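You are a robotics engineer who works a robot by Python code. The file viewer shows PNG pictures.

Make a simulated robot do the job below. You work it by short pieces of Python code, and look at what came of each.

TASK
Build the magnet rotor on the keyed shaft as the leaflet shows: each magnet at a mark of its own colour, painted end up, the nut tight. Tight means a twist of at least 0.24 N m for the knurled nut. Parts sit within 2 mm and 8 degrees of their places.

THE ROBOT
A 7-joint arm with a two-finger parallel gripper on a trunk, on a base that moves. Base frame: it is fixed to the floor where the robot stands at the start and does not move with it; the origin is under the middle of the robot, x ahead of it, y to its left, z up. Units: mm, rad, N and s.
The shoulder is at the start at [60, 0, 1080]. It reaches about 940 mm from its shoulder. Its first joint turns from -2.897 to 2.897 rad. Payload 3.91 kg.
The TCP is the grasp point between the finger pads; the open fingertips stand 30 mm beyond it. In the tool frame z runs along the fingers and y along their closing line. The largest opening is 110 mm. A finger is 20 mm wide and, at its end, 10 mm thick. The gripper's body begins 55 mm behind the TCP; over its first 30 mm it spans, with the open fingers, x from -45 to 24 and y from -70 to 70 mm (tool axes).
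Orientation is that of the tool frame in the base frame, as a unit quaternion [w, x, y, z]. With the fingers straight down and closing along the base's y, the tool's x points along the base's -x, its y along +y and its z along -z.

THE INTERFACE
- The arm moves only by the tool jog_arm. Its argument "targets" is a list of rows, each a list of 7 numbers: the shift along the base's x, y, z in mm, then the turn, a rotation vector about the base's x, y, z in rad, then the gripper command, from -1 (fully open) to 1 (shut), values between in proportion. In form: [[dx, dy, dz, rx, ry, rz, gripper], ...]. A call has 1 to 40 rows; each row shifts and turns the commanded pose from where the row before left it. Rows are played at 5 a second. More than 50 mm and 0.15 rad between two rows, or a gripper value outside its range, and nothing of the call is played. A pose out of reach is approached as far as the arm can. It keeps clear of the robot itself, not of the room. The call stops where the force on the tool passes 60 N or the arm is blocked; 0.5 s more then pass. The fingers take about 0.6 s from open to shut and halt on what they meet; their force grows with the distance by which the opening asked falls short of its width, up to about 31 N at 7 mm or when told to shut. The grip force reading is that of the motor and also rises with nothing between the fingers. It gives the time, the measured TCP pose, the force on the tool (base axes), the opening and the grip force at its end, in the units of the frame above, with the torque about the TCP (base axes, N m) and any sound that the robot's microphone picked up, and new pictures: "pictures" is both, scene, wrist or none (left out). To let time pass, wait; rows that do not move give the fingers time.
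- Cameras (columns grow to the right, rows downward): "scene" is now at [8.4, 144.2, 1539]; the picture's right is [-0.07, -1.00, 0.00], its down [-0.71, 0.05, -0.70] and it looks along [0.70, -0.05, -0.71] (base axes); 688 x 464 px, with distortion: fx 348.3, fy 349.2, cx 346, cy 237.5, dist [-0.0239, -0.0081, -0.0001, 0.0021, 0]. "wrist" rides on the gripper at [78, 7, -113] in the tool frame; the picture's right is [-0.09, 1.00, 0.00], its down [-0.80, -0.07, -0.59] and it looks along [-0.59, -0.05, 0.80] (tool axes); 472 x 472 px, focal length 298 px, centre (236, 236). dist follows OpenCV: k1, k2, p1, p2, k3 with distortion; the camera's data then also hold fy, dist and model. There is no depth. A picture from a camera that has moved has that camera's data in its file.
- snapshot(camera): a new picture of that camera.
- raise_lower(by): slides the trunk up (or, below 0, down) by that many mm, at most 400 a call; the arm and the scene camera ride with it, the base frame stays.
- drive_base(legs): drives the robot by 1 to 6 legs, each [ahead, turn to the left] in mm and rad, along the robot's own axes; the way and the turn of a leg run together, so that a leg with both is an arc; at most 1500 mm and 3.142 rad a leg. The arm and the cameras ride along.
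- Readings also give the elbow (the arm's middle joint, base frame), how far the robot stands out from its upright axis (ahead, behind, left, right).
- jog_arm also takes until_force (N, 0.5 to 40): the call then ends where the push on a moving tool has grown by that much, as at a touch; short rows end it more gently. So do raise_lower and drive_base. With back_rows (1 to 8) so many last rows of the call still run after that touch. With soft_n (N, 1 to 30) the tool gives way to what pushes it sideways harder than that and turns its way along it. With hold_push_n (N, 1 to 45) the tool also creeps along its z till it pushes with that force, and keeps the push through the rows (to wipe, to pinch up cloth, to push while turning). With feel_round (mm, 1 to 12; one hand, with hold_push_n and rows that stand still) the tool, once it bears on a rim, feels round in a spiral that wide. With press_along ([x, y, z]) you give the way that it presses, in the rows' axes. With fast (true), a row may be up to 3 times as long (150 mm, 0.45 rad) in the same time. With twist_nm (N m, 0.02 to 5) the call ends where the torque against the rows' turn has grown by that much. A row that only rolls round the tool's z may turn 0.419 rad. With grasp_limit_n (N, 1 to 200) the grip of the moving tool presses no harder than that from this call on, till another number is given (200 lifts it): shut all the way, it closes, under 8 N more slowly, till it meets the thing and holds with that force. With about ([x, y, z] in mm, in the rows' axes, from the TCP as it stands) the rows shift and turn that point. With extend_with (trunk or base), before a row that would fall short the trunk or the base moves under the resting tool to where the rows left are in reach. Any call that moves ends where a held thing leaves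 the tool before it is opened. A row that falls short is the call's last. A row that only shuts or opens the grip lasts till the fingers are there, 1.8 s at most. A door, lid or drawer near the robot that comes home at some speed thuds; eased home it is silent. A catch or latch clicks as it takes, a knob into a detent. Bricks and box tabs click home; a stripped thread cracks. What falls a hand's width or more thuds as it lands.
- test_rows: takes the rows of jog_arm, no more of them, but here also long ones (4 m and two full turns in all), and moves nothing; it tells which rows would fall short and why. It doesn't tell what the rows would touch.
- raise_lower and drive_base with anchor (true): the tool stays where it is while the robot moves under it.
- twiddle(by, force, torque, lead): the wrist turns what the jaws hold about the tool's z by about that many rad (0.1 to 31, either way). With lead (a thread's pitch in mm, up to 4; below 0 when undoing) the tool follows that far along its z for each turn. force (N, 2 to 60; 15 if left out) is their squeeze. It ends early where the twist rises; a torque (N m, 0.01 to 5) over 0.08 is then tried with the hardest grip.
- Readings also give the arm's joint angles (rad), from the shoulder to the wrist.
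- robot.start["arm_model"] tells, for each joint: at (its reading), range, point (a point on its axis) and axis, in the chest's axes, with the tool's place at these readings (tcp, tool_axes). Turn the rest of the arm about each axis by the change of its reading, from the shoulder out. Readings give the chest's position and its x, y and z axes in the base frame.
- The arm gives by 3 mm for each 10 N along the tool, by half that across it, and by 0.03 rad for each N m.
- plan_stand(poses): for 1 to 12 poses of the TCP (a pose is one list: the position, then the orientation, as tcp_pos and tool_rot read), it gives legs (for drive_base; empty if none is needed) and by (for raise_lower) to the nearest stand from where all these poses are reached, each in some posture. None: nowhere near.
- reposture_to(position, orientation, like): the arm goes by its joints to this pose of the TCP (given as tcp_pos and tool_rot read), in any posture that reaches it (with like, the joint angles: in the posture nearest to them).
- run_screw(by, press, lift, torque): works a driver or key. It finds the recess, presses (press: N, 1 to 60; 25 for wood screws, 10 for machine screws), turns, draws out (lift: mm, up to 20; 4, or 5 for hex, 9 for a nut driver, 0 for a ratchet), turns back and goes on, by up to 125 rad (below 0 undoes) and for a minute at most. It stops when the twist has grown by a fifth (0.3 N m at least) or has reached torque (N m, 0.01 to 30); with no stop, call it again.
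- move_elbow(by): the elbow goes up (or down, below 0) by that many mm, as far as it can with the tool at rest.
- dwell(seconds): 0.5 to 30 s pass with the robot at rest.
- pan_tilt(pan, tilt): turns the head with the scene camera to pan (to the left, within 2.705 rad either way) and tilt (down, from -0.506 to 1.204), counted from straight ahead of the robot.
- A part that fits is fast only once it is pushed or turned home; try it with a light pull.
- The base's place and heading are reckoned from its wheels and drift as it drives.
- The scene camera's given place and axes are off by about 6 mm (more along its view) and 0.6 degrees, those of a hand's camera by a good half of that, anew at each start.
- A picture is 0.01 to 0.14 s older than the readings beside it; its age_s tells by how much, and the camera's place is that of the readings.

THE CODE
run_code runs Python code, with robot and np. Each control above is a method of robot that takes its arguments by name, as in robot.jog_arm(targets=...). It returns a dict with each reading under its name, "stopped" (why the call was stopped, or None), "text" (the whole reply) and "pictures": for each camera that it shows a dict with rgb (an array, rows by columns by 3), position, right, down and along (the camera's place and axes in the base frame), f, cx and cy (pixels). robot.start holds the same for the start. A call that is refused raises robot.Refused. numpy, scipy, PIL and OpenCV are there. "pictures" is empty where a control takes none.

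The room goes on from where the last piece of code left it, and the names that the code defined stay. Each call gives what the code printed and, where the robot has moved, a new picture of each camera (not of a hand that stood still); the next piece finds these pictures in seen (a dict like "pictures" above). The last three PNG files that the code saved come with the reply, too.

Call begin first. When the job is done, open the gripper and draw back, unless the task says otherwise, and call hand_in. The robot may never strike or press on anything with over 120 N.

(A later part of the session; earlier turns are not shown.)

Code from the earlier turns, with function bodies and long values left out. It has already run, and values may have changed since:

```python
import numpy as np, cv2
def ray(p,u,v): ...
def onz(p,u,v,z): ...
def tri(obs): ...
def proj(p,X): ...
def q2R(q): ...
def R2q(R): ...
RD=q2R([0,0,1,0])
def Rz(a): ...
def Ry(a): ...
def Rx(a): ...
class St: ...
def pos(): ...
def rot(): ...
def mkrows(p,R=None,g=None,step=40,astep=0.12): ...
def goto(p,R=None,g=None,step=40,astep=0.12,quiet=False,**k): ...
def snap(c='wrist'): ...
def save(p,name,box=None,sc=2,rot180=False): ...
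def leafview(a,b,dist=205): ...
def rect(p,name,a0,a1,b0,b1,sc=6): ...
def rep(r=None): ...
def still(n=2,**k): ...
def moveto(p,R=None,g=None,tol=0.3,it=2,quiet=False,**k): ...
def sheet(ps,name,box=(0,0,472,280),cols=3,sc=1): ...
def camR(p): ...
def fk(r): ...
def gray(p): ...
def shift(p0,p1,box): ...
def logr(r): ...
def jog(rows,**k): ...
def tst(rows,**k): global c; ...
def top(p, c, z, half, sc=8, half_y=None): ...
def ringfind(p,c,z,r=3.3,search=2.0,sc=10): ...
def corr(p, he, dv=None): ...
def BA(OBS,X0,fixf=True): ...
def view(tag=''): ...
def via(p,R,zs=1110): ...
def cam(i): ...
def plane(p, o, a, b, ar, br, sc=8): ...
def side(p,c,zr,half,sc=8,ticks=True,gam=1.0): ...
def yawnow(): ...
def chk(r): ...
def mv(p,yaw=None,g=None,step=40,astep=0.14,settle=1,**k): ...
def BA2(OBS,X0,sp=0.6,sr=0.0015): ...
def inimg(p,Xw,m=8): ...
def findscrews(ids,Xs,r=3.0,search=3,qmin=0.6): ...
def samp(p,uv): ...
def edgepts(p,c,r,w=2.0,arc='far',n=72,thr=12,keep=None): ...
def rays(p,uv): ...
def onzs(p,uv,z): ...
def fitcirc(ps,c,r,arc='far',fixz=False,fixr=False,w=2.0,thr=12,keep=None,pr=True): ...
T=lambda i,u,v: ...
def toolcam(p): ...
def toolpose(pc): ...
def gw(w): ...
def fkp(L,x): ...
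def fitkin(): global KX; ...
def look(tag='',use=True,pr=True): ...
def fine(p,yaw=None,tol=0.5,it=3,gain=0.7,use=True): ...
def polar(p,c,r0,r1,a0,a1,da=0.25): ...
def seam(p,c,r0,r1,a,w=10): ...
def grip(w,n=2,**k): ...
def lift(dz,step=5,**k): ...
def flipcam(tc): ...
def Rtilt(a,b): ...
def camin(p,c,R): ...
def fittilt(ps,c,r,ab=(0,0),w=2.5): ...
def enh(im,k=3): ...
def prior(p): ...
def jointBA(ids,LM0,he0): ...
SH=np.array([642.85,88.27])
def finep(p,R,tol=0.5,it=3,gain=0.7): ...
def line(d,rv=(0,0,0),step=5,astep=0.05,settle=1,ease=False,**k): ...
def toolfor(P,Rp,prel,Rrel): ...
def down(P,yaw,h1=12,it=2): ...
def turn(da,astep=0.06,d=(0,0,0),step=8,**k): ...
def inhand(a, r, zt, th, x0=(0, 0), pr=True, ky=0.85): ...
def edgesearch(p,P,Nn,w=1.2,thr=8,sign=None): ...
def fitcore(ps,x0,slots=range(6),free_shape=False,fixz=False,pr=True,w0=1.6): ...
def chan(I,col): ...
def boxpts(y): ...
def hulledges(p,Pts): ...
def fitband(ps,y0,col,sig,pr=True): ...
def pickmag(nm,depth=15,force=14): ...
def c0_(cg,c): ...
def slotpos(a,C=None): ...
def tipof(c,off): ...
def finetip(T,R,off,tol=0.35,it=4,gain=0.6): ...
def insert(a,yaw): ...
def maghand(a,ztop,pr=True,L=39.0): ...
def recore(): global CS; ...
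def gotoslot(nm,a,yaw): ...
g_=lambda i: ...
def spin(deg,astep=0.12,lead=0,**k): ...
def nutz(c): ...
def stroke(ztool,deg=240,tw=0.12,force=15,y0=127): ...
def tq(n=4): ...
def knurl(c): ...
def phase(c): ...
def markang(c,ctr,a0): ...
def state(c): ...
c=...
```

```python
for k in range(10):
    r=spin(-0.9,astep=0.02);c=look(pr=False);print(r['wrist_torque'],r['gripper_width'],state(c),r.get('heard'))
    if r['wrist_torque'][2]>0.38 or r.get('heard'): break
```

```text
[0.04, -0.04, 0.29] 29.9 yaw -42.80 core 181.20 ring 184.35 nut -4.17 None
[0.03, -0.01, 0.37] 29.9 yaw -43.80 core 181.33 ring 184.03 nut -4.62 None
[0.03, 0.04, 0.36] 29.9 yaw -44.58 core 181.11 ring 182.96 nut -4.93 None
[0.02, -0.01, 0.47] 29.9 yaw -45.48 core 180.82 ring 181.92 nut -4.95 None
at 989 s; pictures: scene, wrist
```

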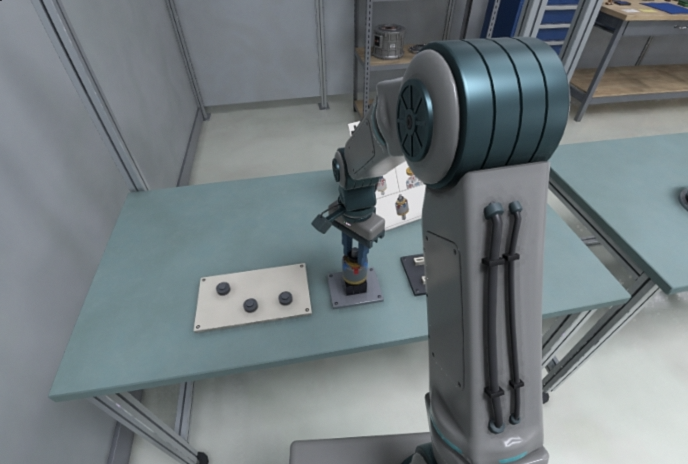

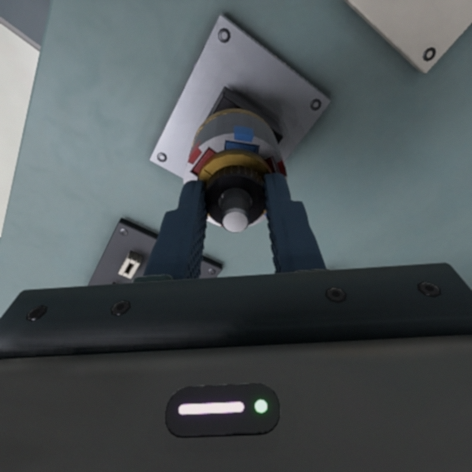

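```python
def coreang(c):
    return float(state(c).split()[3])
for k in range(8):
    r=spin(0.8,astep=0.02);c=look(pr=False);print(r['wrist_torque'],state(c),r.get('heard'))
    if r['wrist_torque'][2]<-0.16 or coreang(c)>183.3: break
grip(38,3);grip(80,2);chk(line([0,0,43],step=10,ease=True))
B2=[]
for yaw in (-70,-30,60):
    u=Rz(yaw).apply([1,0,0])[:2]
    mv(np.r_[SH+u*20,1035],yaw,g=-1);mv(np.r_[SH+u*48,1010],yaw);B2.append(look(pr=False));mv(np.r_[SH+u*20,1035],yaw)
print('ring');RG=fitcirc(B2,(643.1,88,961.2),21.42,fixr=True,arc='all',w=1.2)
print([(seam(b,RG[:3],17.5,20,183,12),seam(b,RG[:3],17.5,20,3,12)) for b in B2[:2]])
print('core');x=fitcirc(B2,(*SH,953),28.95,fixr=True);print([markang(b,x[:2],184).mean() for b in B2[1:]])
print('nut');fitcirc(B2,(*SH,972),15.7,thr=5,fixr=True)
sheet([g_(top(b,SH,955,34,sc=7)) for b in B2],'a.png',cols=3)
```

```text
[0.0, 0.0, 0.08] yaw -45.52 core 180.84 ring 182.97 nut -5.13 None
[0.02, 0.0, -0.02] yaw -44.94 core 181.89 ring 184.11 nut -4.12 None
[-0.05, -0.03, -0.06] yaw -44.29 core 182.46 ring 183.47 nut -3.09 None
[-0.04, 0.0, -0.08] yaw -43.37 core 183.52 ring 183.22 nut -2.03 None
ring
circ [642.87  87.77 961.58  21.42] n 218 med 0.152
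[(181.75, -1.07), (181.58, 2.47)]
core
circ [642.97  87.9  952.91  28.95] n 108 med 0.085
[np.float64(183.1011723469221), np.float64(183.03679590618663)]
nut
circ [642.64  88.03 972.27  15.7 ] n 122 med 0.07
at 1006 s; pictures: scene, wrist, a.png
```

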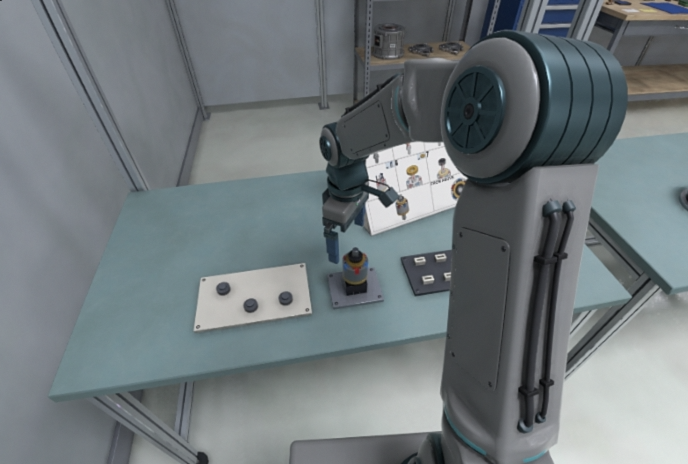

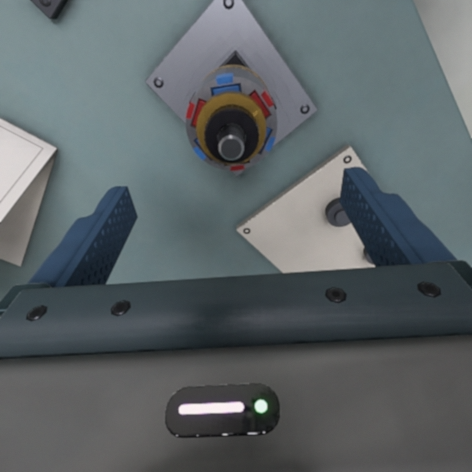

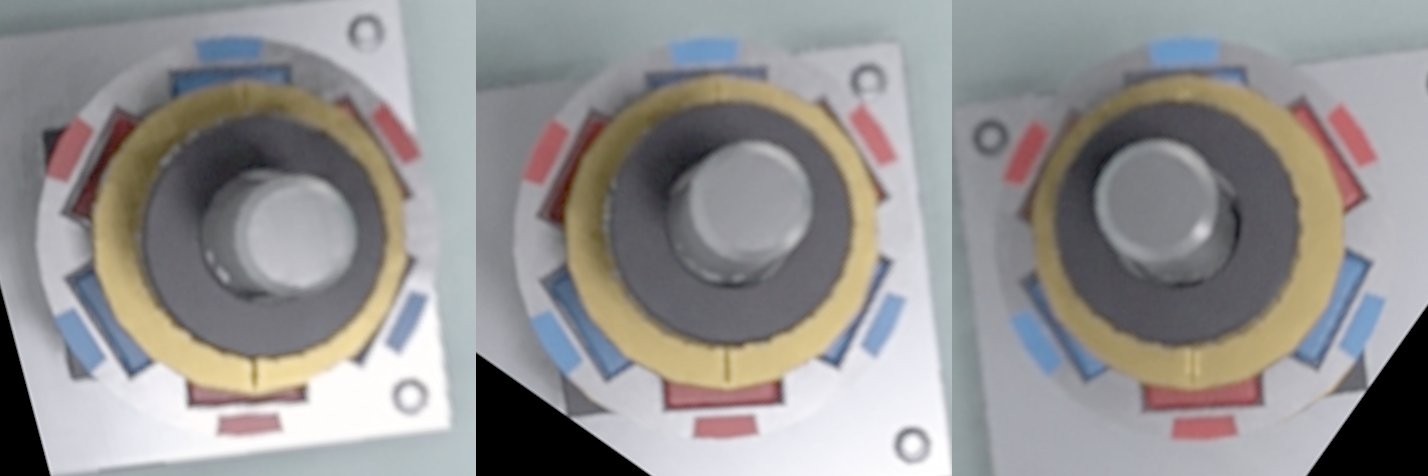

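```python
mv((620,88,1090),7,g=-1)
chk(goto((540,80,1075),Rz(7)*Ry(-28)*RD));still(2);c=look()
save(g_(c['rgb']),'a.png',box=(146,90,326,270),sc=5,rot180=True)
chk(goto((520,40,1160),Rz(7)*RD));still(2);rep()
```

```text
t 1009.4 pos [539.2, 79.1, 1074.7] eul [  8.21 -27.82   4.05] F [-0.3, 0.1, 0.7] T [0.02, -0.04, 0.04] w 109.8 gf 0.0 stop None {}
look 415 tool [ 539.2    79.41 1075.29] ZYX [  7.19 -28.01   0.18] screws 6
t 1011.3 pos [520.3, 40.8, 1161.3] eul [ 7.   -0.01 -0.23] F [0.2, 0.2, 0.4] T [-0.02, -0.02, 0.02] w 109.8 gf 0.1 stop None {}
t 1011.8 pos [520.6, 40.5, 1161.3] eul [ 7.11 -0.13 -0.22] F [0.0, 0.2, 0.0] T [0.01, -0.02, 0.02] w 109.8 gf 0.1 stop None {'mean force': [-0.18, 0.03, -0.02]}
at 1012 s; pictures: scene, wrist, a.png
```

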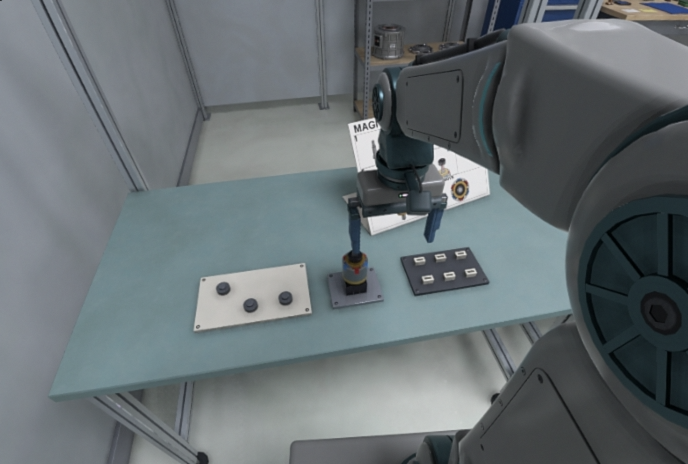

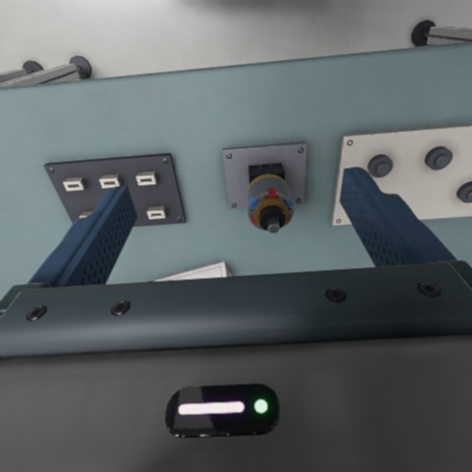

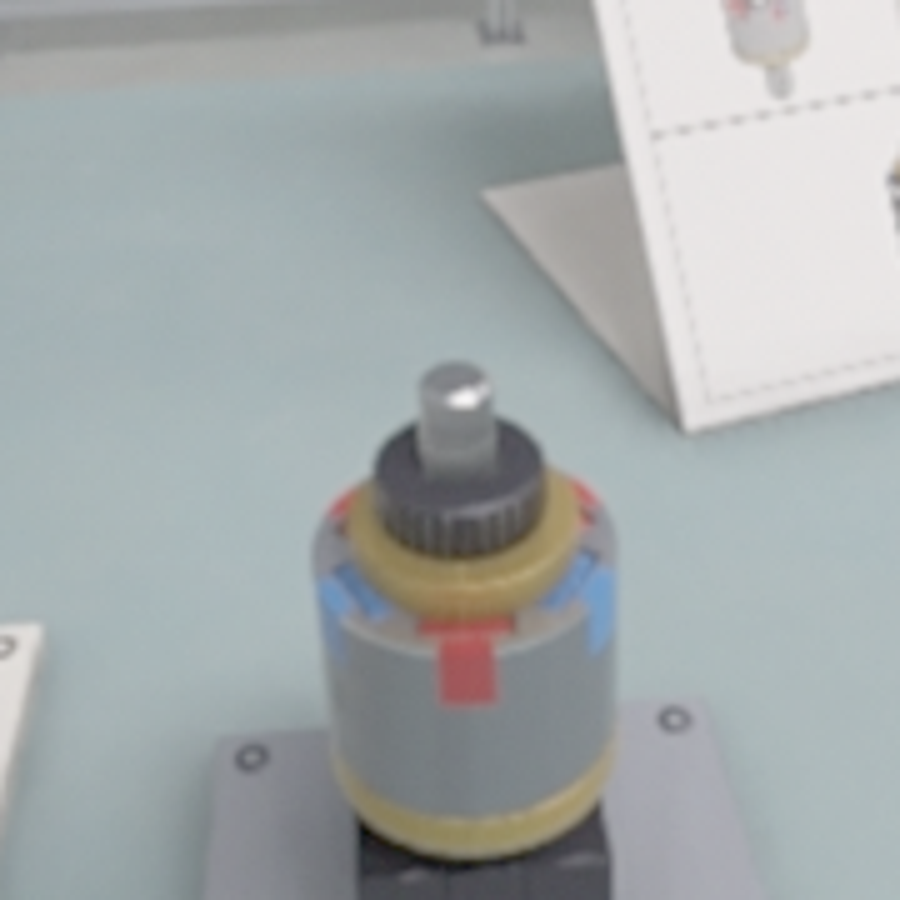

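Request:
hand_in()

```text
Handed in.
```

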